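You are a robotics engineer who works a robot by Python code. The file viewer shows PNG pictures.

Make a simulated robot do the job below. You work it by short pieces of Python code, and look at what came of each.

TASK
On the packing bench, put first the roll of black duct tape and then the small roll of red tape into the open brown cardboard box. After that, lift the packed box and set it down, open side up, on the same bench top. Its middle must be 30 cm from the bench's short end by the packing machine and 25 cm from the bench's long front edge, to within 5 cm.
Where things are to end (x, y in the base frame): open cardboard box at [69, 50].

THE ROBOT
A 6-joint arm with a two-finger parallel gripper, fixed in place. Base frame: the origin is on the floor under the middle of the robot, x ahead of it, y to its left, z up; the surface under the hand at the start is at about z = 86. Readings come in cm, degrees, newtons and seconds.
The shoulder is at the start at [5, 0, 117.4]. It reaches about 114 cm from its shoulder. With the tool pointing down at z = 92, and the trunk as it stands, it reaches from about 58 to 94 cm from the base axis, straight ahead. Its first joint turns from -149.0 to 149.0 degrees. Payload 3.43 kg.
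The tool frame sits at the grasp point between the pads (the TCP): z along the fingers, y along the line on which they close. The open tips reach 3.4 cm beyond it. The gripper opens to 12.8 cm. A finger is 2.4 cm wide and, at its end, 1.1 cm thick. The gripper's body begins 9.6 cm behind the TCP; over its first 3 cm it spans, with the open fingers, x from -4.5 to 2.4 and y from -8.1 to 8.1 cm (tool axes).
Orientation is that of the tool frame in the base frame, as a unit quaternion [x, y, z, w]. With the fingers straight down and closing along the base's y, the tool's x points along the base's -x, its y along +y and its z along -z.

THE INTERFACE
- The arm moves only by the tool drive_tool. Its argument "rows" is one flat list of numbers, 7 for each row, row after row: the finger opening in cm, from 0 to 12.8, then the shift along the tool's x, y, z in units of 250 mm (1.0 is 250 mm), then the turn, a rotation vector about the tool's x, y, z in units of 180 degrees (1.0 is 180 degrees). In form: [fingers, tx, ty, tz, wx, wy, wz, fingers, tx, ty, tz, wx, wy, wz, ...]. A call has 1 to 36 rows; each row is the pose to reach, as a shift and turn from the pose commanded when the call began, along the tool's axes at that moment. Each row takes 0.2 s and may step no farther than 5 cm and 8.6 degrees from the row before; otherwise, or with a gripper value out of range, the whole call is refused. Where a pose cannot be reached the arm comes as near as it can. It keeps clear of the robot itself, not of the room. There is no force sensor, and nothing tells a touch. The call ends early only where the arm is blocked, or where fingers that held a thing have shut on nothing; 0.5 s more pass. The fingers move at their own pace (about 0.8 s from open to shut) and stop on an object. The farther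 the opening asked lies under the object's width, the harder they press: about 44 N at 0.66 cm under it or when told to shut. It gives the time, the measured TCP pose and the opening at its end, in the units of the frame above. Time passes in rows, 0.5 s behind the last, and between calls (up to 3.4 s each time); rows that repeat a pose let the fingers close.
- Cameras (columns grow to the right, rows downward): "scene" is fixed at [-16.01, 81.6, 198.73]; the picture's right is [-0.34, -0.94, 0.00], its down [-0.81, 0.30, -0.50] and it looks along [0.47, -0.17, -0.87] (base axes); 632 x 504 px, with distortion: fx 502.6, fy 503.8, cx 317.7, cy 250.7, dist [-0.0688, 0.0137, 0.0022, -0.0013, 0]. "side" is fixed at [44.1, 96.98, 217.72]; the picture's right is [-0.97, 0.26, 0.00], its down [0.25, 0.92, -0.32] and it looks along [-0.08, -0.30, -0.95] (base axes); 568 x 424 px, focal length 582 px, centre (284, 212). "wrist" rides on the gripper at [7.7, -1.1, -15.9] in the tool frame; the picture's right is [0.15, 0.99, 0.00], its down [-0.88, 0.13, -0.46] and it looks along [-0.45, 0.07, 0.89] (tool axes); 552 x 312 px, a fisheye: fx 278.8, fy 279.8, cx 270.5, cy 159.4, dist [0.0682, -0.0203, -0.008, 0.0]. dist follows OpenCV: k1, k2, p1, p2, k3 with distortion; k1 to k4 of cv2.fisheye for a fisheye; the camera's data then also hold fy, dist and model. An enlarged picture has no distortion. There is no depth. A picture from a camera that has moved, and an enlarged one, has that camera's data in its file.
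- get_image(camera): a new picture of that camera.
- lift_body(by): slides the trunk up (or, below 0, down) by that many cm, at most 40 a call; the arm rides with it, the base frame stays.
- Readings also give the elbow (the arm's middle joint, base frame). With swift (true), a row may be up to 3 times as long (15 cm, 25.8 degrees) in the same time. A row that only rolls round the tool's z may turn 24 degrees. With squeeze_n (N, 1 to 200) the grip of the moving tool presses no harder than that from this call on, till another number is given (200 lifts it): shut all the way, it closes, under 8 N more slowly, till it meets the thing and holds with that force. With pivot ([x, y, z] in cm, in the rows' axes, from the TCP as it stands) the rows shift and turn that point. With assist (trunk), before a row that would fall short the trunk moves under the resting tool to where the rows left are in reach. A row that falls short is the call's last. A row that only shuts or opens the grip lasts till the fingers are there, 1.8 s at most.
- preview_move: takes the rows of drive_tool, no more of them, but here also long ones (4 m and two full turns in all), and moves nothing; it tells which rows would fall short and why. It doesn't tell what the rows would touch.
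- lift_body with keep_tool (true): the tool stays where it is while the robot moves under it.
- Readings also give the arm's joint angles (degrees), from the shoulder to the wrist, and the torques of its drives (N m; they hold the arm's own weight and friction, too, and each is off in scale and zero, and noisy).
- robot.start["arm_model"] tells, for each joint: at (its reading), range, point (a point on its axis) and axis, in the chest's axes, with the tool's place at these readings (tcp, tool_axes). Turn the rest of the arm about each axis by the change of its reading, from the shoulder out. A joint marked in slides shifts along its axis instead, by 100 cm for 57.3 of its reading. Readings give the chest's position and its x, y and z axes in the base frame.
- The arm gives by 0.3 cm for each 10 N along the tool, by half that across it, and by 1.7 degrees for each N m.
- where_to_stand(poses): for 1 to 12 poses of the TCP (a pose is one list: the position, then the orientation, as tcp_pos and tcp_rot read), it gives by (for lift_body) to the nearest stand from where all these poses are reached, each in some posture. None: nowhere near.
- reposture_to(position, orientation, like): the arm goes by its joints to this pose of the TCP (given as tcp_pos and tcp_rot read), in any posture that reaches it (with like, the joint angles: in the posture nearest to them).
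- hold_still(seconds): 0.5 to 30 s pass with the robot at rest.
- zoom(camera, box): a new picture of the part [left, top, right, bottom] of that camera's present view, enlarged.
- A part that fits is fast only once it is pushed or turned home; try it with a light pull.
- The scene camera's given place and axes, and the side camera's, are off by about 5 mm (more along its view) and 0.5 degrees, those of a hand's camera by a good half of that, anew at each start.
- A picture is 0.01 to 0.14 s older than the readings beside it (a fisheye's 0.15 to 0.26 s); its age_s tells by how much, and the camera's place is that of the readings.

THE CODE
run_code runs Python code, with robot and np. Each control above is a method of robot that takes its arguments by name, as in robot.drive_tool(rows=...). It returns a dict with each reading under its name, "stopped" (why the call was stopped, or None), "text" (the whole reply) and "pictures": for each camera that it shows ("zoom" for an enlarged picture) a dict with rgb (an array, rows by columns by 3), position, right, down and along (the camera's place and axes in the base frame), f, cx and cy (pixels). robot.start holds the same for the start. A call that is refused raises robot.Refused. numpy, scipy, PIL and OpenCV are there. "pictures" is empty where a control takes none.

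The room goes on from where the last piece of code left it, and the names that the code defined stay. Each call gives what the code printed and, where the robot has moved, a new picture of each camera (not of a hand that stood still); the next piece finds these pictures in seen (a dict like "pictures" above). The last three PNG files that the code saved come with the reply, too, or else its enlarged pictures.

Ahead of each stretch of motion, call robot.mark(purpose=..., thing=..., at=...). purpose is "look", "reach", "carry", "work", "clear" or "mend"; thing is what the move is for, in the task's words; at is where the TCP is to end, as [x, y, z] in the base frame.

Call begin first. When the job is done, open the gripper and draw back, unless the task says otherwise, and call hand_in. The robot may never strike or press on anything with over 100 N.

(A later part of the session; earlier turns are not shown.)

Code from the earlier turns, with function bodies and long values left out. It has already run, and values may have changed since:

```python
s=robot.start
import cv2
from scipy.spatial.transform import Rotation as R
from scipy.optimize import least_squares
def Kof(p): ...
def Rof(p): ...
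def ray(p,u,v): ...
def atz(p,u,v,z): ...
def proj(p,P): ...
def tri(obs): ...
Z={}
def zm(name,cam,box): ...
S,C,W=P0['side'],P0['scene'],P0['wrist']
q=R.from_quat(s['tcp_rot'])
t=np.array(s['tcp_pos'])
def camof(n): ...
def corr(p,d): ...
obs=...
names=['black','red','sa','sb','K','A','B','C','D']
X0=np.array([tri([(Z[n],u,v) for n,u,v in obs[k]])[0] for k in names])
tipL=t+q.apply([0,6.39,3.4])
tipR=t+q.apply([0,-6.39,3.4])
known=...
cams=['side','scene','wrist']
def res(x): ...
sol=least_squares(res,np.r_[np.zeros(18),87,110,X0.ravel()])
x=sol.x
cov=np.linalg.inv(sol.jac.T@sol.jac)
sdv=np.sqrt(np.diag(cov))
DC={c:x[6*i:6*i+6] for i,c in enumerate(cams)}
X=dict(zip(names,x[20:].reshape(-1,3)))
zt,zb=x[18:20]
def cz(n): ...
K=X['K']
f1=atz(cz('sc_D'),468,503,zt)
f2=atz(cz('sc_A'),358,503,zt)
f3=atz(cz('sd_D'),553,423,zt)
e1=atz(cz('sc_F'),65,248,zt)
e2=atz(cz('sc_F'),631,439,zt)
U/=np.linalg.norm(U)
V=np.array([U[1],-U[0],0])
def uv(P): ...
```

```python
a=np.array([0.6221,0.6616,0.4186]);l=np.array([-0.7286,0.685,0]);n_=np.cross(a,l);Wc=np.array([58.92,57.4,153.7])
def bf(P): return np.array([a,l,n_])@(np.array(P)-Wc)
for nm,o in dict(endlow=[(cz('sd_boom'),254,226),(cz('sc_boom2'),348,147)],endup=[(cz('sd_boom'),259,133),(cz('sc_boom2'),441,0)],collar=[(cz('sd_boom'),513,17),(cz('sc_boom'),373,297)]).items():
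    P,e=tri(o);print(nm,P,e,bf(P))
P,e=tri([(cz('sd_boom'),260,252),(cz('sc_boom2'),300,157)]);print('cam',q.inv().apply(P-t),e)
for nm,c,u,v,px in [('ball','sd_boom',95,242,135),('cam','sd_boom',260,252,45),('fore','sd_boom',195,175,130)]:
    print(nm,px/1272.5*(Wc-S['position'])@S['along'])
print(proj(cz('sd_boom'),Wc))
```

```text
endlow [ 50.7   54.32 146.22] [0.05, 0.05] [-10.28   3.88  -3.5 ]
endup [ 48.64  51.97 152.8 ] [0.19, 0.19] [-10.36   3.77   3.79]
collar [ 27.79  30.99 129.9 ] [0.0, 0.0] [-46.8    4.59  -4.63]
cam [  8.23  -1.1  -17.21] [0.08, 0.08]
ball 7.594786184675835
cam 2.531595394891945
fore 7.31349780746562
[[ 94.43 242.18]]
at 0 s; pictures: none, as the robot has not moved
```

```python
def xy(u,v,z): P=K+u*U+v*V; return np.array([P[0],P[1],z])
R0=R.from_quat([0,1,0,0])
def rot(yaw): return R.from_euler('z',yaw,degrees=True)*R0
cmd=dict(p=np.array(s['tcp_pos'],float),r=R.from_quat(s['tcp_rot']),g=12.8)
def path(pts,rad):
    pts=[np.array(p,float) for p in pts]; out=[pts[0]]
    for i in range(1,len(pts)-1):
        a,b,c=pts[i-1:i+2]; la,lc=np.linalg.norm(a-b),np.linalg.norm(c-b); rr=rad[i-1] if np.ndim(rad) else rad
        p0=b+(a-b)/la*min(rr,la*(.5 if i>1 else .95)); p2=b+(c-b)/lc*min(rr,lc*(.5 if i<len(pts)-2 else .95))
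        out+=[(1-w)**2*p0+2*w*(1-w)*b+w*w*p2 for w in np.linspace(0,1,15)]
    out.append(pts[-1]); out=np.array(out); L=np.r_[0,np.cumsum(np.linalg.norm(np.diff(out,axis=0),axis=1))]
    return out,L
def plan(pts,r=None,g=None,step=4.0,rad=6,rwin=(0,1),gwin=(0,1),up=3,dn=4):
    out,L=path([cmd['p']]+list(pts),rad); r=cmd['r'] if r is None else r; g=cmd['g'] if g is None else g
    rv=(cmd['r'].inv()*r).as_rotvec()
    for n in range(2,37):
        i=np.arange(n); w=np.minimum(1,np.minimum((i+1)/(up+1),(n-i)/(dn+1))); f=np.cumsum(w)/w.sum()
        fr=np.clip((f-rwin[0])/(rwin[1]-rwin[0]),0,1)
        if (w/w.sum()).max()*L[-1]<=step*w.max() and np.diff(np.r_[0,fr]).max()*np.degrees(np.linalg.norm(rv))<=8.3: break
    fg=np.clip((f-gwin[0])/(gwin[1]-gwin[0]),0,1)
    return [(np.array([np.interp(f[k]*L[-1],L,out[:,j]) for j in range(3)]),cmd['r']*R.from_rotvec(rv*fr[k]),cmd['g']+(g-cmd['g'])*fg[k]) for k in range(n)]
def rowsof(ps):
    rows=[]
    for p,r,g in ps: rows+=[float(g)]+list(cmd['r'].inv().apply(p-cmd['p'])/25)+list((cmd['r'].inv()*r).as_rotvec()/np.pi)
    return [float(v) for v in rows]
def go(ps,**kw):
    global last
    last=robot.drive_tool(rows=rowsof(ps),**kw); cmd['p'],cmd['r'],cmd['g']=ps[-1]; print(last['text'],'\nstopped',last['stopped']); return last
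def prev(ps): print(robot.preview_move(rows=rowsof(ps))['text'])
bx,by=X['black'][:2];rx,ry=X['red'][:2]
r0=rot(0);r1=rot(-45)
prev([(np.array(p,float),r,10) for p,r in [([bx,by,99],r0),([bx,by,91],r0),([bx,by,121],r0),(xy(82.5,16,121),r0),(xy(82.5,16,91.5),r0),(xy(82.5,16,118),r0),([rx,ry,118],r0),([rx,ry,90.3],r0),([rx,ry,119],r0),(xy(72,19,119),r0),(xy(72,19,90.7),r0),(xy(72,19,118),r0),(xy(81.3,3,118),r1),(xy(81.3,3,107),r1),(xy(81.3,3,116),r1),(xy(29.6,10.5,116),r1),(xy(29.6,10.5,107),r1)]])
ps=plan([[bx,by,108],[bx,by,98.5]],r=r0,rad=8);print(len(ps));prev(ps)
```

```text
Traceback (most recent call last):
  File "code12", line 33, in <module>
    prev([(np.array(p,float),r,10) for p,r in [([bx,by,99],r0),([bx,by,91],r0),([bx,by,121],r0),(xy(82.5,16,121),r0),(xy(82.5,16,91.5),r0),(xy(82.5,16,118),r0),([rx,ry,118],r0),([rx,ry,90.3],r0),([rx,ry,119],r0),(xy(72,19,119),r0),(xy(72,19,90.7),r0),(xy(72,19,118),r0),(xy(81.3,3,118),r1),(xy(81.3,3,107),r1),(xy(81.3,3,116),r1),(xy(29.6,10.5,116),r1),(xy(29.6,10.5,107),r1)]])
    ~~~~^^^^^^^^^^^^^^^^^^^^^^^^^^^^^^^^^^^^^^^^^^^^^^^^^^^^^^^^^^^^^^^^^^^^^^^^^^^^^^^^^^^^^^^^^^^^^^^^^^^^^^^^^^^^^^^^^^^^^^^^^^^^^^^^^^^^^^^^^^^^^^^^^^^^^^^^^^^^^^^^^^^^^^^^^^^^^^^^^^^^^^^^^^^^^^^^^^^^^^^^^^^^^^^^^^^^^^^^^^^^^^^^^^^^^^^^^^^^^^^^^^^^^^^^^^^^^^^^^^^^^^^^^^^^^^^^^^^^^^^^^^^^^^^^^^^^^^^^^^^^^^^^^^^^^^^^^^^^^^^^^^^^^^^^^^^^^^^^^^^^^^^^^^^^^^^^^^^^^^^^^^^^^^^^^^
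  File "code12", line 30, in prev
    def prev(ps): print(robot.preview_move(rows=rowsof(ps))['text'])
                        ~~~~~~~~~~~~~~~~~~^^^^^^^^^^^^^^^^^
Refused: row 16 goes too far
at 0 s; pictures: scene, wrist, side
```

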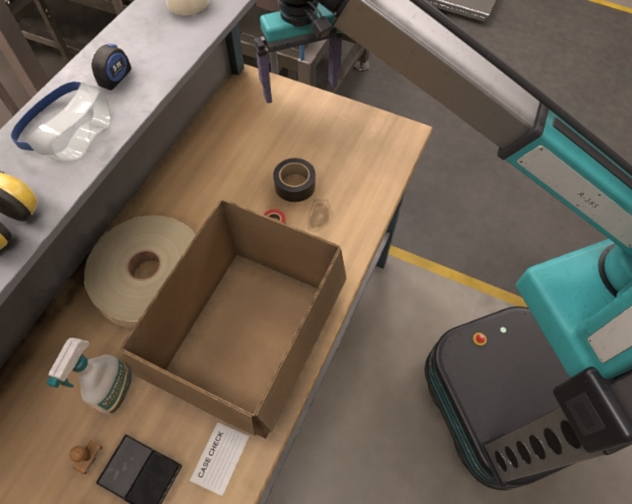

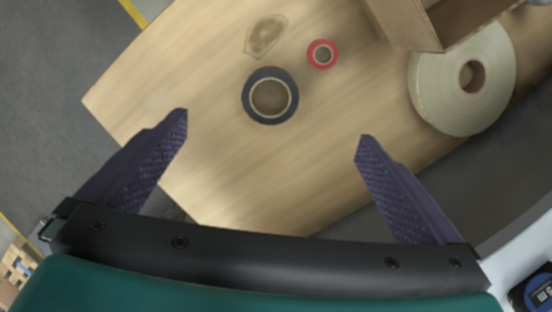

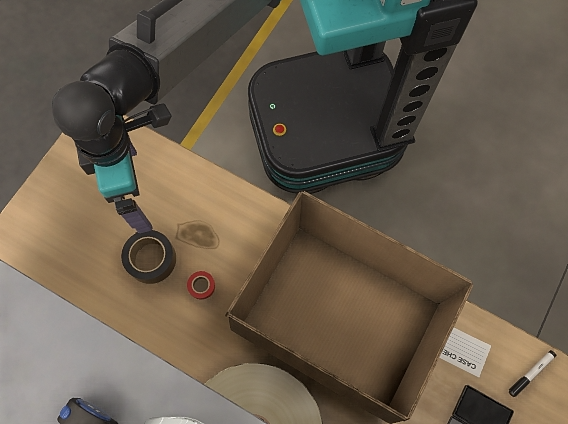

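```python
prev([(np.array(p,float),r,10) for p,r in [([bx,by,99],r0),([bx,by,91],r0),([bx,by,121],r0),(xy(82.5,16,121),r0),(xy(82.5,16,91.5),r0),(xy(82.5,16,118),r0),([rx,ry,118],r0),([rx,ry,90.3],r0),([rx,ry,119],r0),(xy(72,19,119),r0),(xy(72,19,90.7),r0)]])
prev([(np.array(p,float),r,10) for p,r in [(xy(72,19,118),r0),(xy(81.3,3,118),r1),(xy(81.3,3,107),r1),(xy(81.3,3,116),r1),(xy(29.6,10.5,116),r1),(xy(29.6,10.5,107),r1)]])
ps=plan([[bx,by,108],[bx,by,98.5]],r=r0,rad=8);print(len(ps));prev(ps)
```

```text
every row is in reach
every row is in reach
12
every row is in reach
at 0 s; pictures: scene, wrist, side
```

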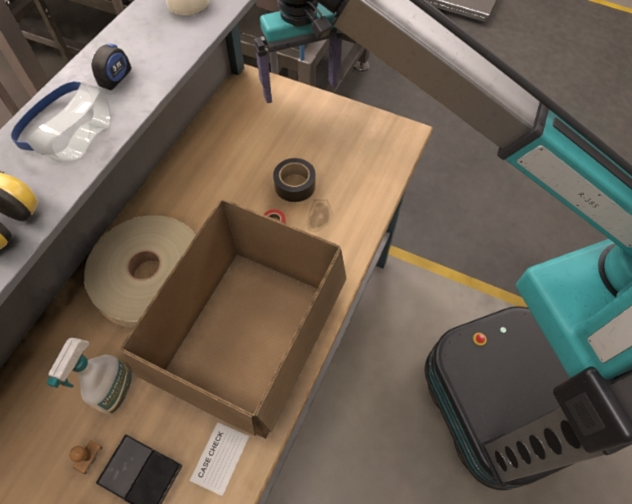

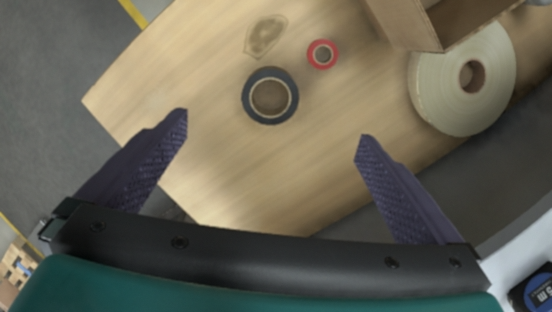

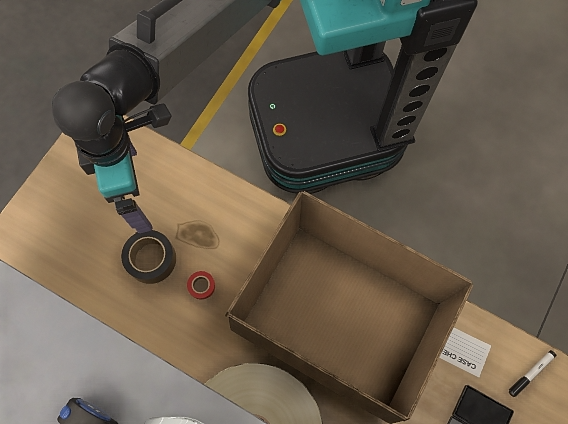

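```python
robot.mark(purpose='reach',thing='roll of black duct tape',at=[float(bx),float(by),91.2])
go(ps)
zm('wr_b1','wrist',[160,30,400,260]);zm('wr_r1','wrist',[320,0,460,100]);zm('sc_b1','scene',[240,115,360,215])
```

```text
t: 2.9
tcp_pos: [64.97, 58.15, 98.38]
tcp_rot: [-0.001, 1.0, 0.001, 0.0]
opening: 12.78
joint angles: [-44.0, 93.9, 0.0, 18.2, 0.0, -93.8, 43.9]
joint torques: [0.79, 22.61, -1.63, 3.23, 0.12, 0.61, -0.11]
elbow: [58.01, 51.16, 122.24]
joints allow a turn about the tool's z of: [120.0, -210.0]
trunk travel left (down, up): [-64.9, 6.1]
chest position: [-0.03, 0.01, 117.41]
chest axes: [[1.0, 0.0004, 0.0001], [-0.0004, 1.0, 0.0], [-0.0001, 0.0, 1.0]] 
stopped None
wr_b1 {'position': array([ 57.35,  56.9 , 114.26]), 'right': array([-0.15,  0.99, -0.  ]), 'down': array([0.88, 0.13, 0.46]), 'along': array([ 0.45,  0.07, -0.89]), 'f': 569.4, 'cx': 251.3, 'cy': 312.3, 'age_s': 0.249, 'rgb': (552, 552, 3)}
wr_r1 {'position': array([ 57.35,  56.9 , 114.26]), 'right': array([-0.15,  0.99, -0.  ]), 'down': array([0.88, 0.13, 0.46]), 'along': array([ 0.45,  0.07, -0.89]), 'f': 786.5, 'cx': -142.9, 'cy': 652.1, 'age_s': 0.249, 'rgb': (552, 552, 3)}
sc_b1 {'position': array([-16.01,  81.6 , 198.73]), 'right': array([-0.34, -0.94,  0.  ]), 'down': array([-0.81,  0.3 , -0.5 ]), 'along': array([ 0.47, -0.17, -0.87]), 'f': 2512.2, 'cx': 404.7, 'cy': 682.3, 'age_s': 0.082, 'rgb': (504, 632, 3)}
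at 3 s; pictures: scene, wrist, side, wr_b1.png, wr_r1.png, sc_b1.png
```

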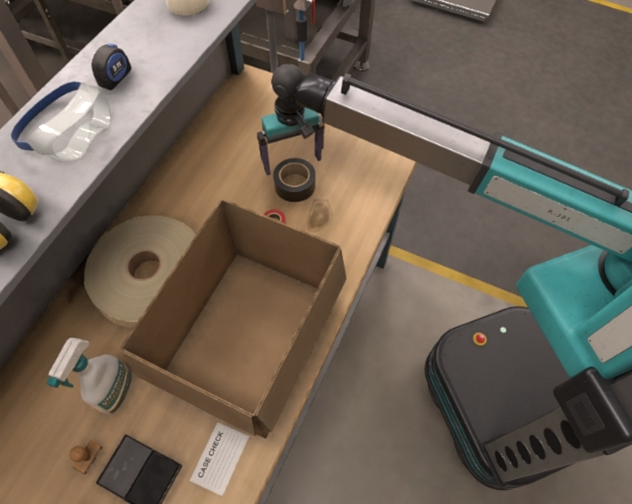

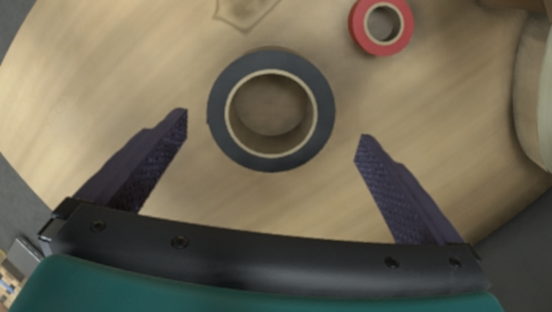

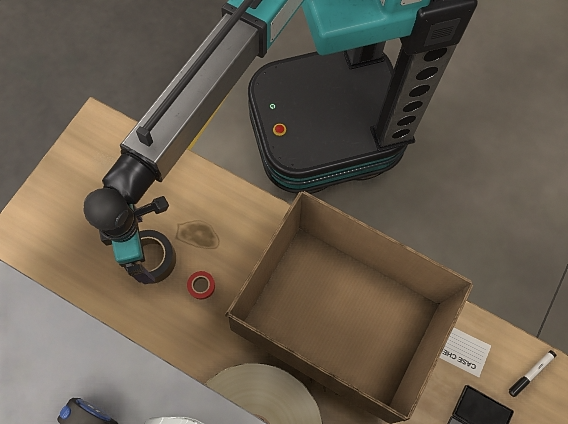

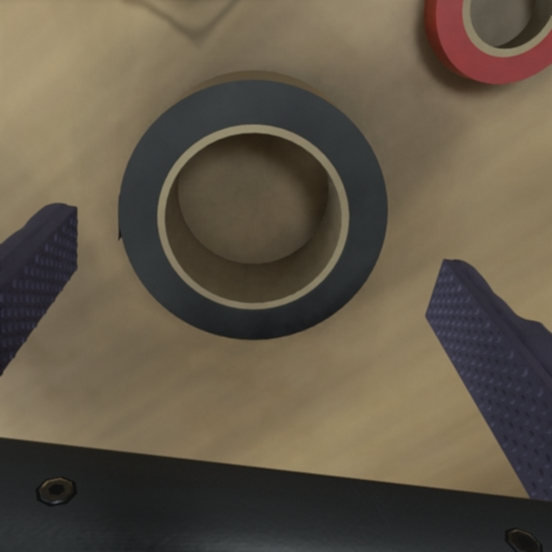

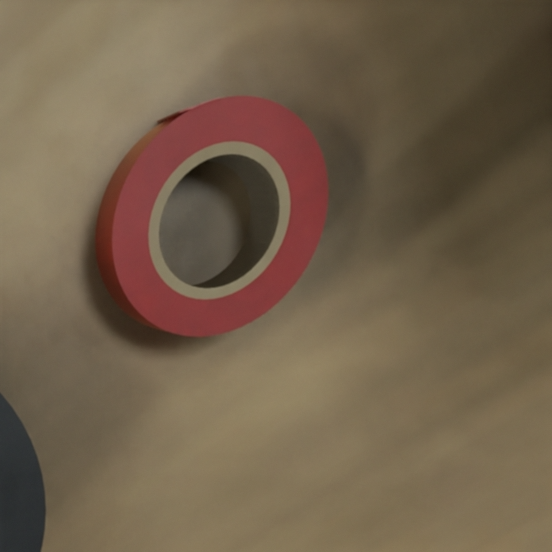

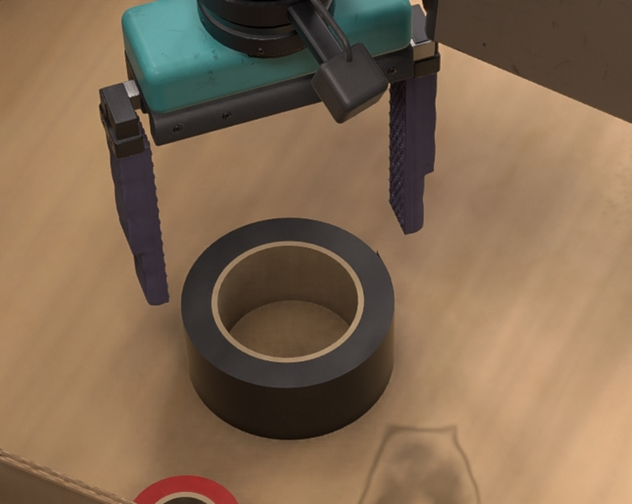

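```python
def circ(n,pts,z):
    P=np.array([atz(cz(n),u,v,z)[:2] for u,v in pts]); A=np.c_[2*P,np.ones(len(P))]; c=np.linalg.lstsq(A,(P**2).sum(1),rcond=None)[0]; return np.array([c[0],c[1],2*np.sqrt(c[2]+c[0]**2+c[1]**2)])
for z in (90.5,91.06,91.5,92):
    print(z,circ('wr_b1',[(118.5,210),(388,210),(253,80),(253,339.5)],z),circ('wr_rolls',[(90.5,369),(301.5,369),(196,264),(196,474)],z),circ('wr_b1',[(157.5,217),(349,217),(253,124.5),(253,309)],z),circ('wr_rolls',[(121,371),(271.5,371),(196,297),(196,446)],z))
def redpts(n):
    im=Z[n]['rgb'].astype(int); m=((im[...,0]>1.7*im[...,1])&(im[...,2]>0.85*im[...,1])&(im[...,0]>80)).astype(np.uint8)
    c=max(cv2.findContours(m,cv2.RETR_EXTERNAL,cv2.CHAIN_APPROX_NONE)[0],key=len)[:,0][::5]; return c
for z in (87.8,88.27,88.8,89.3): print(z,[circ(n,redpts(n),z) for n in ('wr_r1','wr_rolls','sd_rolls')])
t1=np.array(last['tcp_pos']);q1=R.from_quat(last['tcp_rot'])
for y in (6.39,-6.39): P=t1+q1.apply([0,y,3.4]);print(proj(cz('wr_b1'),P),proj(cz('sc_b1'),P))
```

```text
90.5 [65.05 58.05 11.56] [65.32 58.18 11.59] [65.06 58.05  8.25] [65.31 58.19  8.26]
91.06 [64.86 58.02 11.28] [65.17 58.16 11.47] [64.87 58.03  8.06] [65.17 58.17  8.17]
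91.5 [64.72 58.   11.07] [65.06 58.14 11.38] [64.73 58.    7.9 ] [65.05 58.15  8.1 ]
92 [64.56 57.98 10.83] [64.93 58.12 11.27] [64.57 57.98  7.73] [64.92 58.13  8.03]
87.8 [array([55.1 , 67.2 ,  6.17]), array([55.3 , 67.38,  6.18]), array([55.25, 67.22,  6.07])]
88.27 [array([55.14, 67.02,  6.06]), array([55.27, 67.29,  6.13]), array([55.21, 67.32,  6.05])]
88.8 [array([55.18, 66.81,  5.93]), array([55.23, 67.18,  6.07]), array([55.17, 67.45,  6.02])]
89.3 [array([55.23, 66.62,  5.81]), array([55.19, 67.09,  6.01]), array([55.12, 67.56,  6.  ])]
[[427.78 284.98]] [[168.8  289.71]]
[[ 78.28 236.62]] [[400.55 224.44]]
at 3 s; pictures: none, as the robot has not moved
```

```python
cb=circ('wr_b1',[(157.5,217),(349,217),(253,124.5),(253,309)],91);ub=proj(cz('wr_b1'),[cb[0],cb[1],91])[0]
cb=circ('wr_rolls',[(121,371),(271.5,371),(196,297),(196,446)],91);ub0=proj(cz('wr_rolls'),[cb[0],cb[1],91])[0]
obs['black']=[('sd_rolls',186.5,188.5),('sc_rolls',312.5,166),('wr_rolls',*ub0),('wr_b1',*ub)]
obs['red']=[]
for n in ('wr_r1','wr_rolls','sd_rolls'):
    c_=circ(n,redpts(n),88); obs['red'].append((n,*proj(cz(n),[c_[0],c_[1],88])[0]))
obs['sb'].append(('wr_b1',199,40))
zm('sd_K','side',[60,75,140,135])
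known+= [('sc_b1',t1+q1.apply([0,-6.39,3.4]),398,218),('wr_b1',t1+q1.apply([0,-6.39,3.4]),77,238),('wr_b1',t1+q1.apply([0,6.39,3.4]),435,288)]
def res2(x):
    # per-shot position noise of the wrist camera
    sav={n:Z[n]['position'] for n in Z if n[:2]=='wr'}
    for n in sav: Z[n]['position']=sav[n]+(x[-3:] if n in('wr_b1','wr_r1') else x[-6:-3])
    r=res(x[:-6])
    for n in sav: Z[n]['position']=sav[n]
    return np.r_[r,x[-6:]/.07]
sol=least_squares(res2,np.r_[x,np.zeros(6)]);x2=sol.x;sdv=np.sqrt(np.diag(np.linalg.inv(sol.jac.T@sol.jac)))
print(sol.cost,x2[:18].reshape(3,6),x2[18:20],sdv[18:20],x2[-6:])
DC={c:x2[6*i:6*i+6] for i,c in enumerate(cams)};X=dict(zip(names,x2[20:-6].reshape(-1,3)));zt,zb=x2[18:20]
for k in names: print(k,X[k],uv(X[k]))
```

```text
sd_K {'position': array([ 44.1 ,  96.98, 217.72]), 'right': array([-0.97,  0.26,  0.  ]), 'down': array([ 0.25,  0.92, -0.32]), 'along': array([-0.08, -0.3 , -0.95]), 'f': 4116.1, 'cx': 1584.3, 'cy': 968.1, 'age_s': 0.055, 'rgb': (424, 568, 3)}
12.764961606972403 [[-0.1   0.08 -0.46 -0.03 -0.23  0.  ]
 [-0.01 -0.13  0.18  0.53 -0.24  0.32]
 [-0.03 -0.01  0.3  -0.22  0.23  0.1 ]] [ 86.   110.07] [0.27 0.19] [-0.05 -0.02 -0.01  0.05  0.01  0.  ]
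black [65.08 58.02 90.69] [37.15 27.35 90.69]
red [55.2  67.18 87.61] [50.62 26.85 87.61]
sa [57.38 51.18 86.  ] [37.77 17.07 86.  ]
sb [58.59 54.55 86.01] [39.3  20.31 86.01]
K [72.03 12.1  85.99] [-0.21 -0.23 85.99]
A [ 29.94  59.68 110.07] [ 63.19   3.7  110.07]
B [ 49.26  79.03 110.07] [ 63.19  31.04 110.07]
C [ 23.54 104.71 110.08] [ 99.54  31.04 110.08]
D [  4.2   85.37 110.07] [ 99.57   3.69 110.07]
at 3 s; pictures: sd_K.png
```

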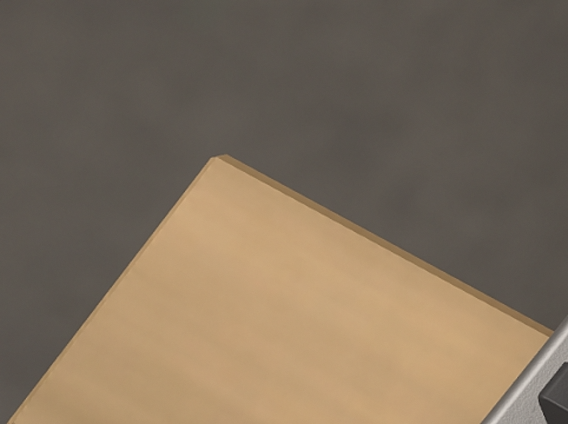

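```python
robot.mark(purpose='reach',thing='roll of black duct tape',at=[65.1,58.1,90.9])
ps=plan([[65.1,58.12,90.9]],step=3.0)
ps+=[(ps[-1][0],ps[-1][1],10.0)]
go(ps,squeeze_n=30)
```

```text
t: 5.4
tcp_pos: [65.26, 58.07, 90.97]
tcp_rot: [-0.001, 1.0, 0.0, 0.001]
opening: 11.08
joint angles: [-44.0, 88.7, 0.0, 18.1, -0.1, -88.7, 43.9]
joint torques: [0.74, 22.72, -1.46, 0.87, 0.15, 0.48, -0.03]
elbow: [57.95, 50.99, 115.64]
joints allow a turn about the tool's z of: [120.0, -210.0]
trunk travel left (down, up): [-64.9, 6.1]
chest position: [-0.03, 0.01, 117.41]
chest axes: [[1.0, 0.0003, 0.0001], [-0.0003, 1.0, -0.0001], [-0.0001, 0.0001, 1.0]] 
stopped None
at 5 s; pictures: scene, wrist, side
```

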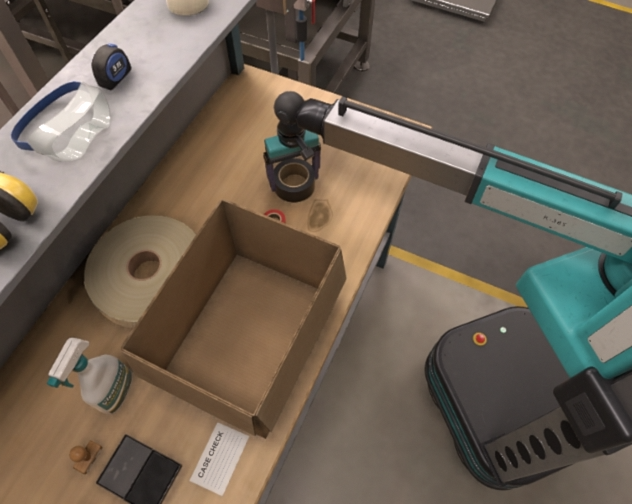

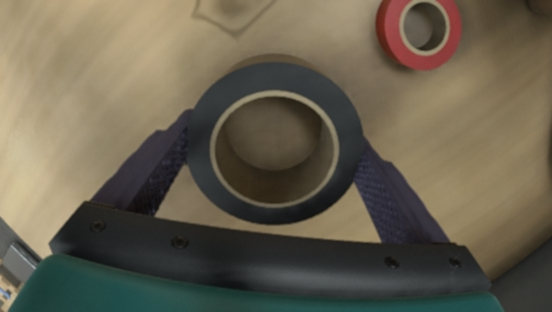

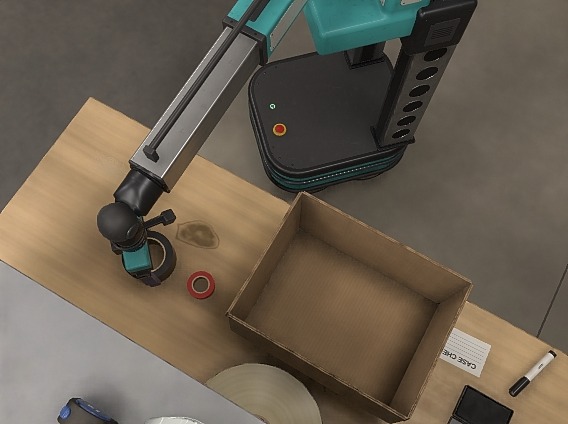

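```python
dst=xy(82.3,16,91.45)
robot.mark(purpose='carry',thing='roll of black duct tape',at=[float(v) for v in dst])
z0=last['chest position'][2]
r=robot.lift_body(by=6);print(r['text'])
cmd['p']=cmd['p']+[0,0,r['chest position'][2]-z0];print(cmd['p'])
assert abs(r['opening']-11.08)<.3 and np.linalg.norm(cmd['p']-r['tcp_pos'])<.5
ps=plan([[65.1,58.12,119.5],xy(82.3,16,119.5),dst],rad=[13,10],step=4.2,dn=6);print(len(ps))
pv=robot.preview_move(rows=rowsof(ps))['text'];print(pv)
assert 'every row' in pv
go(ps)
zm('sd_in','side',[270,170,480,380]);zm('sc_in','scene',[170,190,390,400])
```

```text
t: 6.7
tcp_pos: [65.09, 57.95, 96.79]
tcp_rot: [-0.001, 1.0, 0.0, 0.0]
opening: 11.08
joint angles: [-44.0, 88.8, 0.0, 18.1, -0.1, -88.8, 43.9]
joint torques: [0.31, 25.07, -1.84, 0.45, 0.0, 0.46, -0.12]
elbow: [58.06, 50.99, 121.57]
trunk travel left (down, up): [-70.9, 0.1]
chest position: [0.14, 0.05, 123.19]
chest axes: [[1.0, 0.0003, -0.0001], [-0.0003, 1.0, -0.0002], [0.0001, 0.0002, 1.0]]
[65.1  58.12 96.68]
26
every row is in reach
t: 8.0
tcp_pos: [64.97, 58.13, 108.36]
tcp_rot: [-0.001, 1.0, 0.0, 0.001]
opening: 10.02
joint angles: [-44.1, 96.7, 0.0, 18.4, -0.1, -96.6, 44.0]
joint torques: [1.29, 22.52, -1.45, 4.4, 0.11, 0.46, -0.14]
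elbow: [57.94, 51.28, 131.69]
joints allow a turn about the tool's z of: [120.0, -210.0]
trunk travel left (down, up): [-70.7, 0.3]
chest position: [0.13, 0.06, 123.19]
chest axes: [[1.0, 0.0003, 0.0], [-0.0003, 1.0, -0.0003], [0.0, 0.0003, 1.0]]
stopped in row 5: the held thing left the tool; the commanded pose is now the measured one 
stopped stopped in row 5: the held thing left the tool; the commanded pose is now the measured one
sd_in {'position': array([ 44.1 ,  96.98, 217.72]), 'right': array([-0.97,  0.26,  0.  ]), 'down': array([ 0.25,  0.92, -0.32]), 'along': array([-0.08, -0.3 , -0.95]), 'f': 1176.0, 'cx': 100.3, 'cy': 84.8, 'age_s': 0.087, 'rgb': (424, 568, 3)}
sc_in {'position': array([-16.01,  81.6 , 198.73]), 'right': array([-0.34, -0.94,  0.  ]), 'down': array([-0.81,  0.3 , -0.5 ]), 'along': array([ 0.47, -0.17, -0.87]), 'f': 1199.7, 'cx': 406.9, 'cy': 145.7, 'age_s': 0.048, 'rgb': (504, 632, 3)}
at 8 s; pictures: scene, wrist, side, sd_in.png, sc_in.png
```

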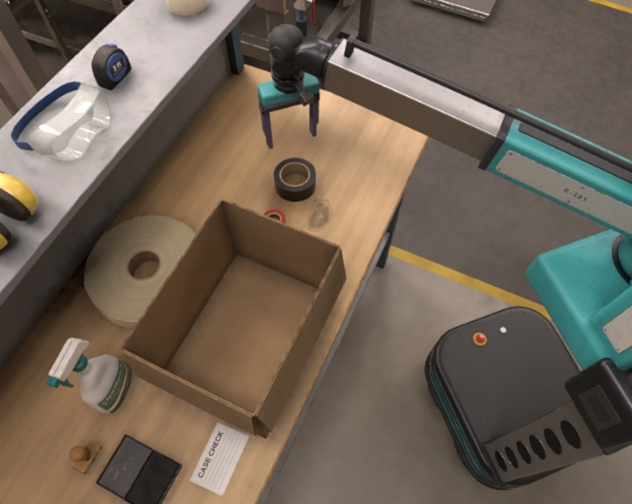

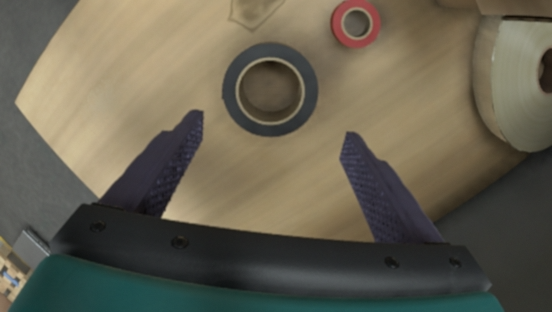

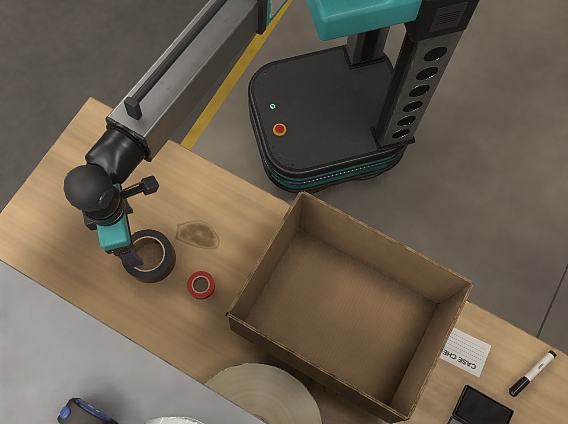

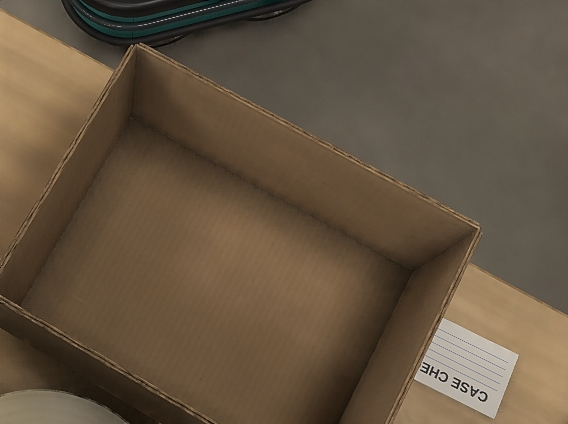

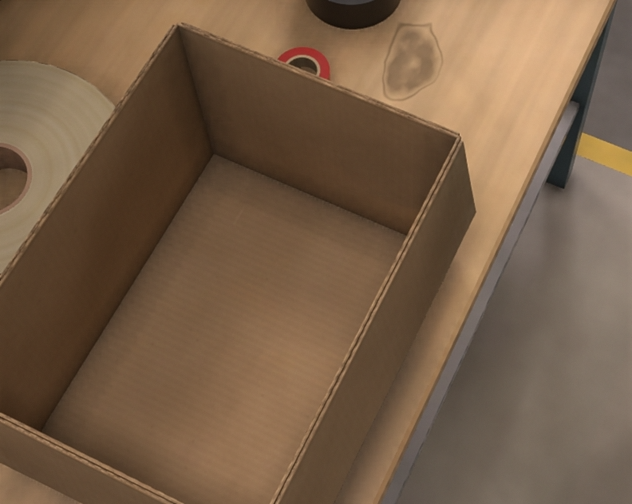

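```python
print(np.array(rowsof([(p,r_,g) for p,r_,g in ps[:6]])).reshape(-1,7)[:,0],[p for p,_,_ in ps[:6]])
zm('wr_b2','wrist',[195,15,345,165]);zm('sc_b2','scene',[240,105,360,215]);zm('wr_f2','wrist',[100,80,450,260])
w=Z['wr_b2'];print('tcp from cam',w['position']-np.array([-7.7,-1.1,15.9]))
```

```text
[10. 10. 10. 10. 10. 10.] [array([65.1 , 58.12, 97.71]), array([65.1 , 58.12, 99.77]), array([ 65.1 ,  58.12, 102.87]), array([ 65.08,  58.13, 106.99]), array([ 64.66,  58.38, 111.08]), array([ 63.27,  59.21, 114.85])]
wr_b2 {'position': array([ 57.35,  56.96, 124.2 ]), 'right': array([-0.15,  0.99, -0.  ]), 'down': array([0.88, 0.13, 0.46]), 'along': array([ 0.45,  0.07, -0.89]), 'f': 930.3, 'cx': 277.9, 'cy': 531.0, 'age_s': 0.247, 'rgb': (552, 552, 3)}
sc_b2 {'position': array([-16.01,  81.6 , 198.73]), 'right': array([-0.34, -0.94,  0.  ]), 'down': array([-0.81,  0.3 , -0.5 ]), 'along': array([ 0.47, -0.17, -0.87]), 'f': 2282.2, 'cx': 396.7, 'cy': 666.0, 'age_s': 0.048, 'rgb': (504, 632, 3)}
wr_f2 {'position': array([ 57.35,  56.96, 124.2 ]), 'right': array([-0.15,  0.99, -0.  ]), 'down': array([0.88, 0.13, 0.46]), 'along': array([ 0.45,  0.07, -0.89]), 'f': 374.6, 'cx': 266.8, 'cy': 258.0, 'age_s': 0.247, 'rgb': (552, 552, 3)}
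tcp from cam [ 65.05  58.06 108.3 ]
at 8 s; pictures: wr_b2.png, sc_b2.png, wr_f2.png
```

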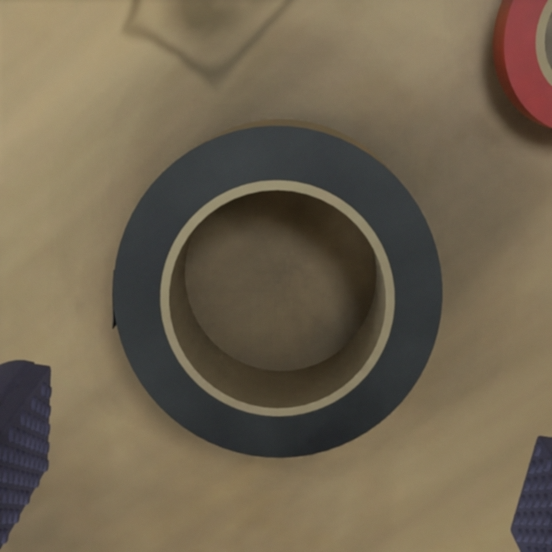

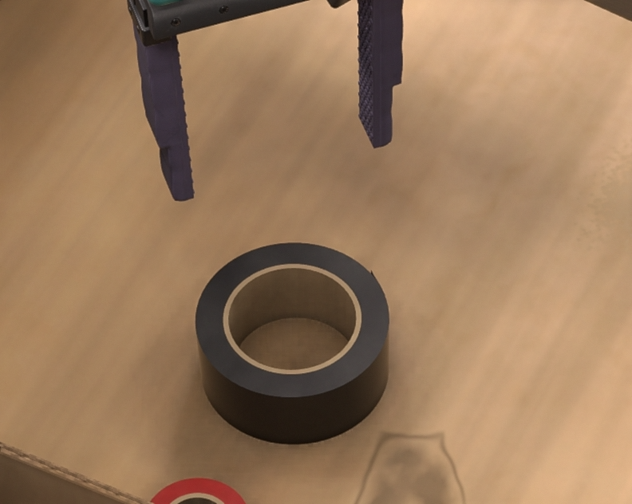

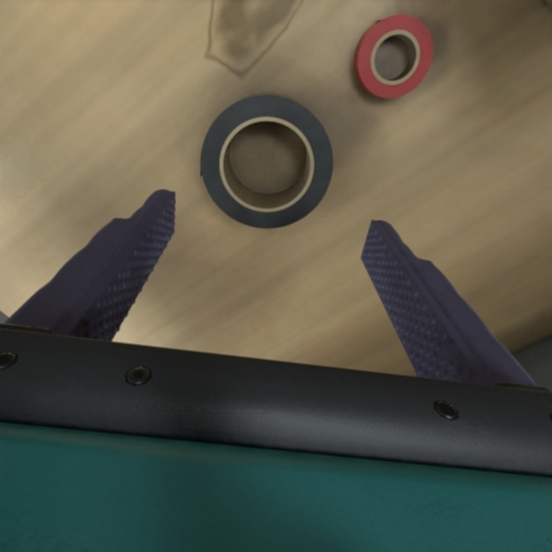

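```python
c2=circ('wr_b2',[(113,291),(442.5,291),(278,126),(278,457.5)],90.69);c1=circ('wr_b1',[(118.5,210),(388,210),(253,80),(253,339.5)],90.69);print(c1,c2)
assert np.linalg.norm(c2[:2]-c1[:2])<.6
cmd.update(p=np.array([65.03,58.08,108.32]),r=R.from_quat(last['tcp_rot']),g=12.8)
tg=[float(c2[0]),float(c2[1]),90.2]
robot.mark(purpose='mend',thing='roll of black duct tape',at=tg)
ps=plan([tg],r=r0,step=3.2)
ps+=[(ps[-1][0],ps[-1][1],0.0)]
go(ps,squeeze_n=200)
zm('wr_g1','wrist',[170,30,380,240])
assert last['stopped'] is None and last['opening']>10.8
robot.mark(purpose='mend',thing='roll of black duct tape',at=[tg[0],tg[1],92.7])
go(plan([[tg[0],tg[1],92.7]],step=2))
zm('wr_g2','wrist',[170,30,380,240]);zm('sc_g2','scene',[240,115,360,215])
```

```text
[64.98 57.98 11.37] [65.3  57.95 11.73]
t: 11.5
tcp_pos: [65.25, 57.82, 90.25]
tcp_rot: [-0.001, 1.0, -0.001, 0.002]
opening: 11.05
joint angles: [-43.9, 84.3, 0.0, 18.3, -0.2, -84.2, 43.8]
joint torques: [0.25, 22.76, -1.82, 0.11, 0.27, 0.52, -0.09]
elbow: [57.89, 51.05, 115.55]
joints allow a turn about the tool's z of: [120.0, -210.0]
trunk travel left (down, up): [-70.7, 0.3]
chest position: [0.12, 0.03, 123.2]
chest axes: [[1.0, 0.0002, 0.0001], [-0.0002, 1.0, 0.0], [-0.0001, 0.0, 1.0]] 
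stopped None
wr_g1 {'position': array([ 57.49,  56.81, 106.01]), 'right': array([-0.15,  0.99, -0.  ]), 'down': array([0.88, 0.13, 0.46]), 'along': array([ 0.45,  0.07, -0.89]), 'f': 660.7, 'cx': 262.8, 'cy': 344.1, 'age_s': 0.251, 'rgb': (552, 552, 3)}
t: 12.8
tcp_pos: [65.46, 58.16, 92.78]
tcp_rot: [-0.001, 1.0, -0.001, 0.002]
opening: 11.05
joint angles: [-43.9, 86.0, 0.0, 18.3, -0.2, -86.0, 43.8]
joint torques: [0.72, 25.18, -1.6, -0.18, 0.08, 0.47, -0.13]
elbow: [57.99, 50.99, 117.77]
joints allow a turn about the tool's z of: [120.0, -210.0]
trunk travel left (down, up): [-70.7, 0.3]
chest position: [0.14, 0.05, 123.2]
chest axes: [[1.0, 0.0002, -0.0001], [-0.0002, 1.0, -0.0002], [0.0001, 0.0002, 1.0]] 
stopped None
wr_g2 {'position': array([ 57.73,  56.87, 108.66]), 'right': array([-0.15,  0.99, -0.  ]), 'down': array([0.88, 0.13, 0.46]), 'along': array([ 0.45,  0.07, -0.89]), 'f': 660.7, 'cx': 262.8, 'cy': 344.1, 'age_s': 0.231, 'rgb': (552, 552, 3)}
sc_g2 {'position': array([-16.01,  81.6 , 198.73]), 'right': array([-0.34, -0.94,  0.  ]), 'down': array([-0.81,  0.3 , -0.5 ]), 'along': array([ 0.47, -0.17, -0.87]), 'f': 2512.2, 'cx': 404.7, 'cy': 682.3, 'age_s': 0.098, 'rgb': (504, 632, 3)}
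at 13 s; pictures: scene, wrist, side, wr_g1.png, wr_g2.png, sc_g2.png
```

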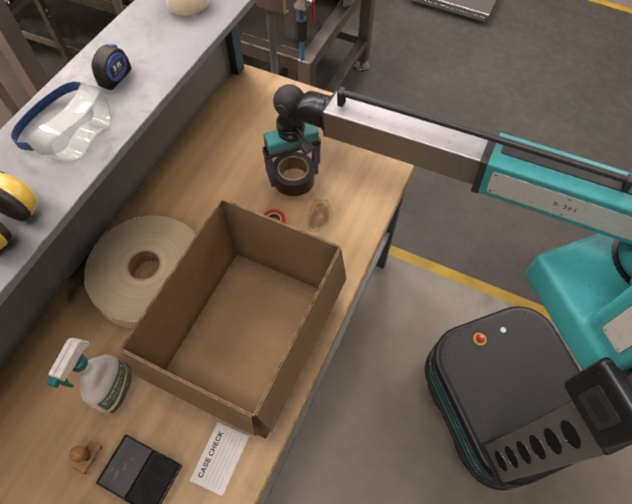

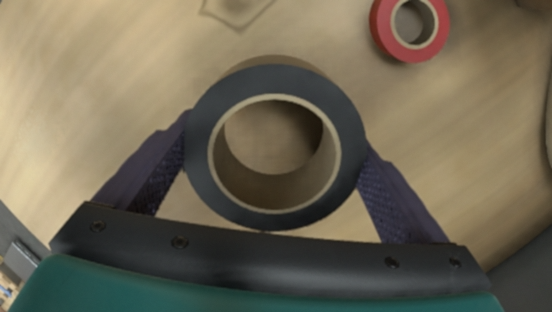

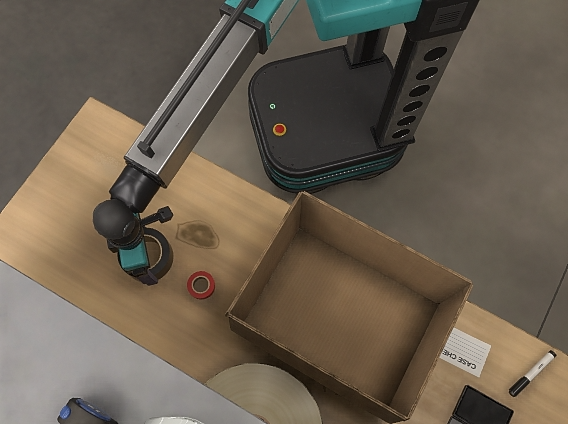

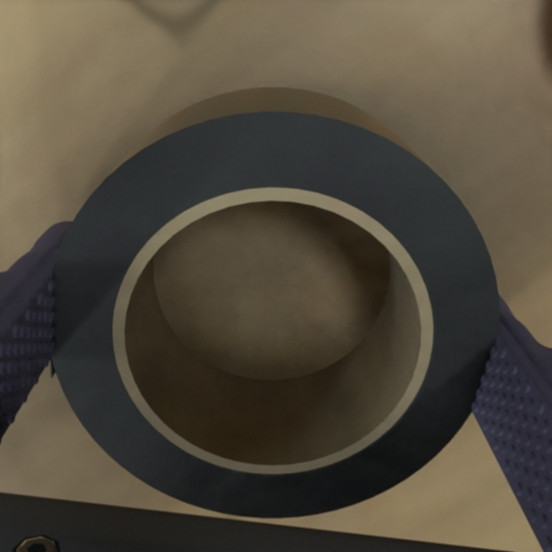

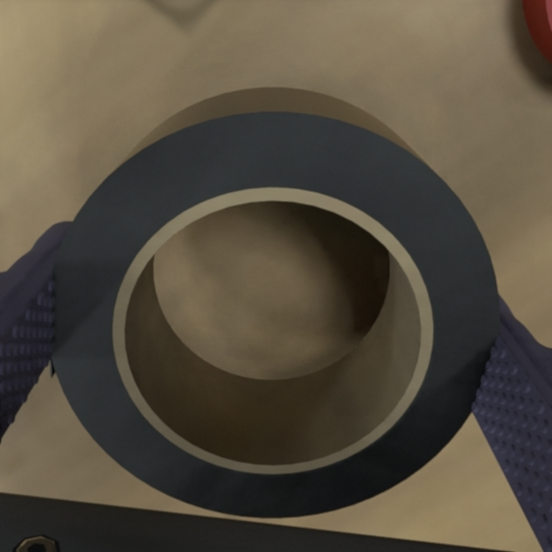

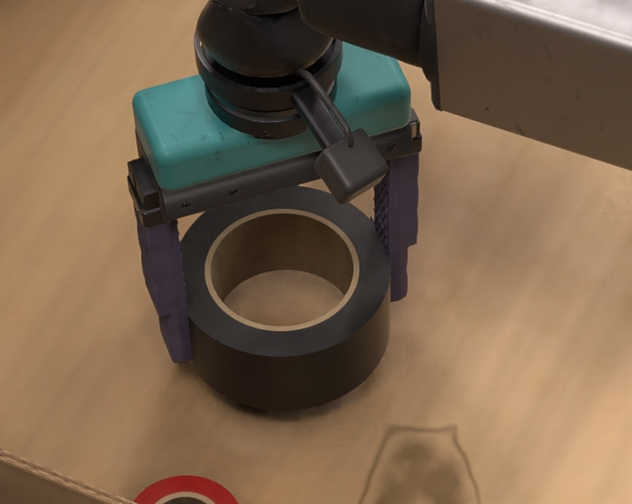

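```python
cmd['r']=R.from_quat([-0.0007,1,-0.0007,0.0015])
dst=xy(82.3,16,90.75)
robot.mark(purpose='carry',thing='roll of black duct tape',at=[float(v) for v in dst])
ps=plan([[tg[0],tg[1],118.5],xy(82.3,16,118.5),dst],r=r0,rad=[13,10],step=3.8,up=4,dn=6);print(len(ps))
pv=robot.preview_move(rows=rowsof(ps))['text'];print(pv)
assert 'every row' in pv
go(ps)
zm('sd_in','side',[270,170,480,380]);zm('sc_in','scene',[170,220,370,420]);zm('wr_g3','wrist',[170,30,380,240])
```

```text
30
every row is in reach
t: 19.0
tcp_pos: [25.08, 81.9, 90.92]
tcp_rot: [-0.001, 1.0, 0.0, -0.002]
opening: 11.08
joint angles: [-76.1, 84.8, 0.0, 18.7, 0.1, -84.8, 76.1]
joint torques: [-0.09, 25.27, -1.67, -1.54, 0.11, 0.66, -0.02]
elbow: [22.61, 72.19, 116.18]
joints allow a turn about the tool's z of: [90.0, -240.0]
trunk travel left (down, up): [-70.7, 0.3]
chest position: [0.12, 0.06, 123.2]
chest axes: [[1.0, 0.0001, 0.0001], [-0.0001, 1.0, -0.0003], [-0.0001, 0.0003, 1.0]] 
stopped None
sd_in {'position': array([ 44.1 ,  96.98, 217.72]), 'right': array([-0.97,  0.26,  0.  ]), 'down': array([ 0.25,  0.92, -0.32]), 'along': array([-0.08, -0.3 , -0.95]), 'f': 1176.0, 'cx': 100.3, 'cy': 84.8, 'age_s': 0.102, 'rgb': (424, 568, 3)}
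sc_in {'position': array([-16.01,  81.6 , 198.73]), 'right': array([-0.34, -0.94,  0.  ]), 'down': array([-0.81,  0.3 , -0.5 ]), 'along': array([ 0.47, -0.17, -0.87]), 'f': 1257.7, 'cx': 436.6, 'cy': 77.2, 'age_s': 0.063, 'rgb': (504, 632, 3)}
wr_g3 {'position': array([ 17.44,  80.77, 106.85]), 'right': array([-0.15,  0.99,  0.  ]), 'down': array([0.88, 0.13, 0.45]), 'along': array([ 0.45,  0.07, -0.89]), 'f': 660.7, 'cx': 262.8, 'cy': 344.1, 'age_s': 0.23, 'rgb': (552, 552, 3)}
at 19 s; pictures: scene, wrist, side, sd_in.png, sc_in.png, wr_g3.png
```

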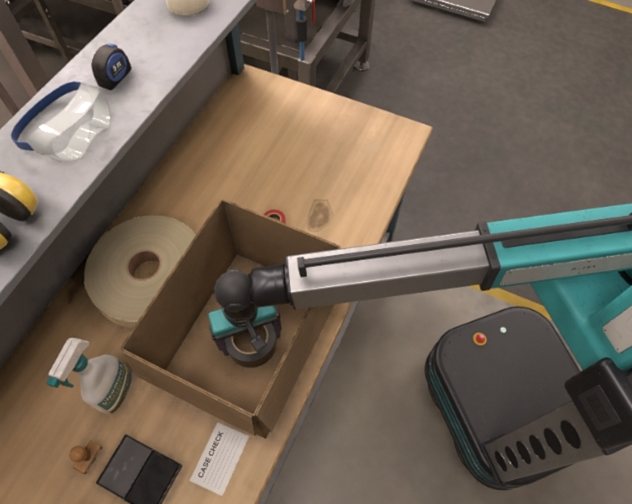

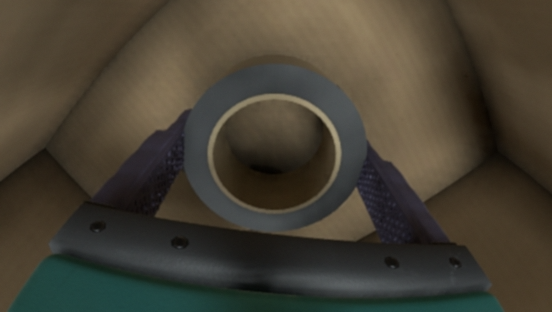

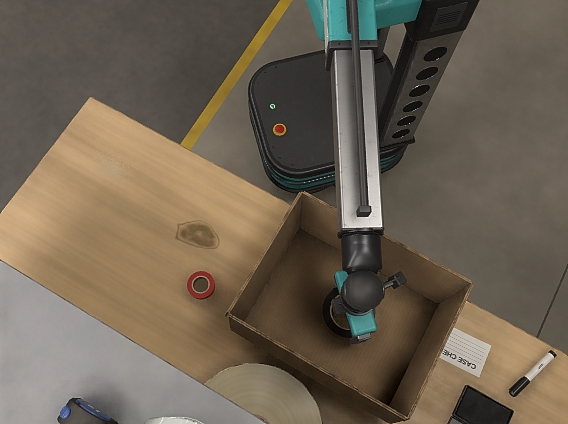

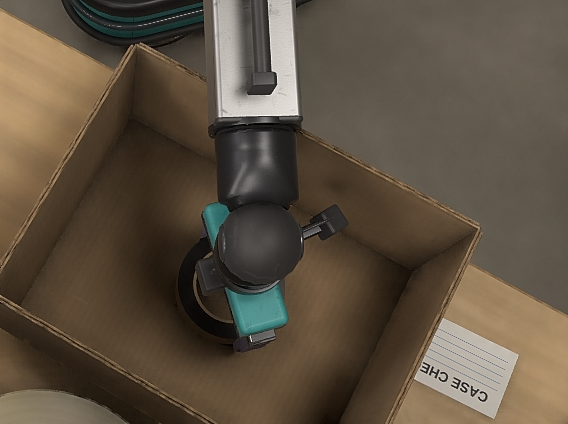

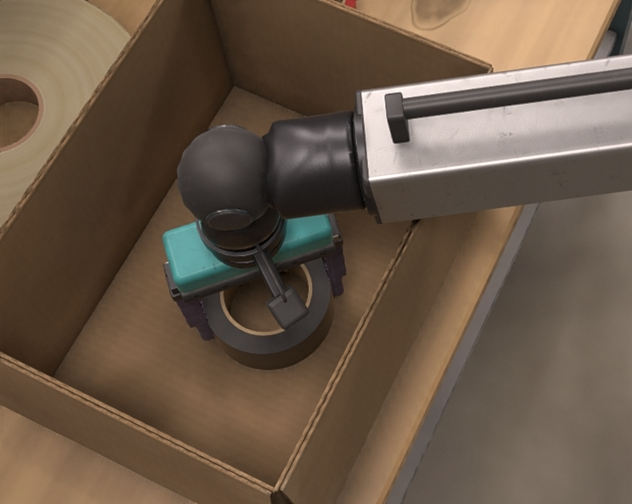

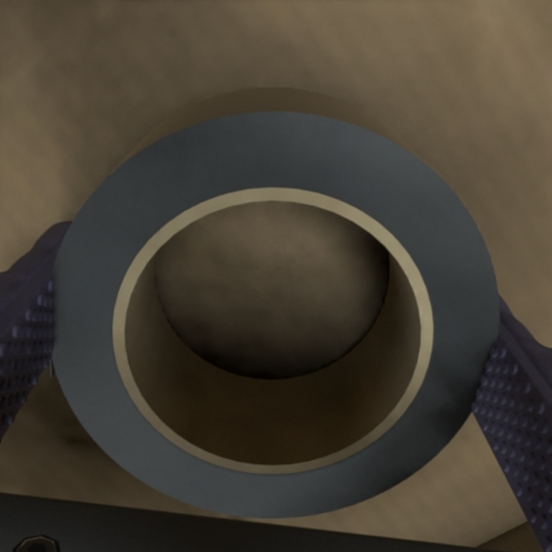

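```python
cmd['p']=np.array([25.11,81.89,90.92]);cmd['r']=R.from_quat([-0.0007,1,0,-0.0012])
robot.mark(purpose='carry',thing='roll of black duct tape',at=[25.11,81.89,90.55])
go([(np.array([25.11,81.89,90.55]),r0,0.0)])
assert last['joint torques'][1]<24.2
robot.mark(purpose='clear',thing='roll of black duct tape',at=[25.11,81.89,90.55])
go([(cmd['p'],r0,12.8)])
assert last['opening']>12.5
rx,ry=55.2,67.17
robot.mark(purpose='reach',thing='small roll of red tape',at=[rx,ry,89.9])
ps=plan([[25.11,81.89,117.5],[rx,ry,117.5],[rx,ry,95]],g=8.6,rad=[11,7],step=4.3,gwin=(.3,.6));print(len(ps))
pv=robot.preview_move(rows=rowsof(ps))['text'];print(pv)
assert 'every row' in pv
go(ps)
zm('wr_r2','wrist',[190,50,360,200]);zm('sd_r2','side',[130,190,290,320])
```

```text
t: 19.5
tcp_pos: [25.09, 81.94, 90.88]
tcp_rot: [0.0, 1.0, -0.001, 0.002]
opening: 11.08
joint angles: [-76.2, 84.7, 0.0, 18.8, -0.1, -84.8, 76.2]
joint torques: [2.01, 21.22, -1.75, 0.17, 0.0, 0.9, -0.1]
elbow: [22.81, 72.41, 116.39]
joints allow a turn about the tool's z of: [90.0, -240.0]
trunk travel left (down, up): [-70.7, 0.3]
chest position: [-0.09, -0.12, 123.36]
chest axes: [[1.0, 0.0001, 0.0005], [-0.0001, 1.0, 0.0003], [-0.0005, -0.0003, 1.0]] 
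stopped None
t: 20.5
tcp_pos: [25.18, 81.95, 90.66]
tcp_rot: [0.0, 1.0, -0.001, 0.002]
opening: 12.78
joint angles: [-76.2, 84.6, 0.0, 18.8, -0.2, -84.6, 76.2]
joint torques: [0.53, 23.09, -1.72, -0.83, 0.15, 0.59, -0.05]
elbow: [22.73, 72.14, 115.94]
joints allow a turn about the tool's z of: [90.0, -240.0]
trunk travel left (down, up): [-70.7, 0.3]
chest position: [-0.06, -0.1, 123.34]
chest axes: [[1.0, 0.0001, 0.0002], [-0.0001, 1.0, 0.0001], [-0.0002, -0.0001, 1.0]] 
stopped None
22
every row is in reach
t: 25.2
tcp_pos: [55.19, 67.06, 95.0]
tcp_rot: [-0.001, 1.0, -0.002, 0.002]
opening: 8.57
joint angles: [-53.2, 87.5, 0.0, 18.3, -0.2, -87.6, 53.2]
joint torques: [0.09, 22.08, -1.67, 0.71, 0.13, 0.63, -0.03]
elbow: [49.19, 58.99, 120.12]
joints allow a turn about the tool's z of: [110.0, -220.0]
trunk travel left (down, up): [-70.7, 0.3]
chest position: [-0.04, -0.08, 123.35]
chest axes: [[1.0, 0.0, 0.0001], [0.0, 1.0, -0.0001], [-0.0001, 0.0001, 1.0]] 
stopped None
wr_r2 {'position': array([ 47.56,  65.95, 110.79]), 'right': array([-0.15,  0.99, -0.01]), 'down': array([0.88, 0.13, 0.46]), 'along': array([ 0.45,  0.06, -0.89]), 'f': 844.5, 'cx': 260.5, 'cy': 389.9, 'age_s': 0.245, 'rgb': (552, 552, 3)}
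sd_r2 {'position': array([ 44.1 ,  96.98, 217.72]), 'right': array([-0.97,  0.26,  0.  ]), 'down': array([ 0.25,  0.92, -0.32]), 'along': array([-0.08, -0.3 , -0.95]), 'f': 1899.7, 'cx': 525.4, 'cy': 71.8, 'age_s': 0.085, 'rgb': (424, 568, 3)}
at 25 s; pictures: scene, wrist, side, wr_r2.png, sd_r2.png
```

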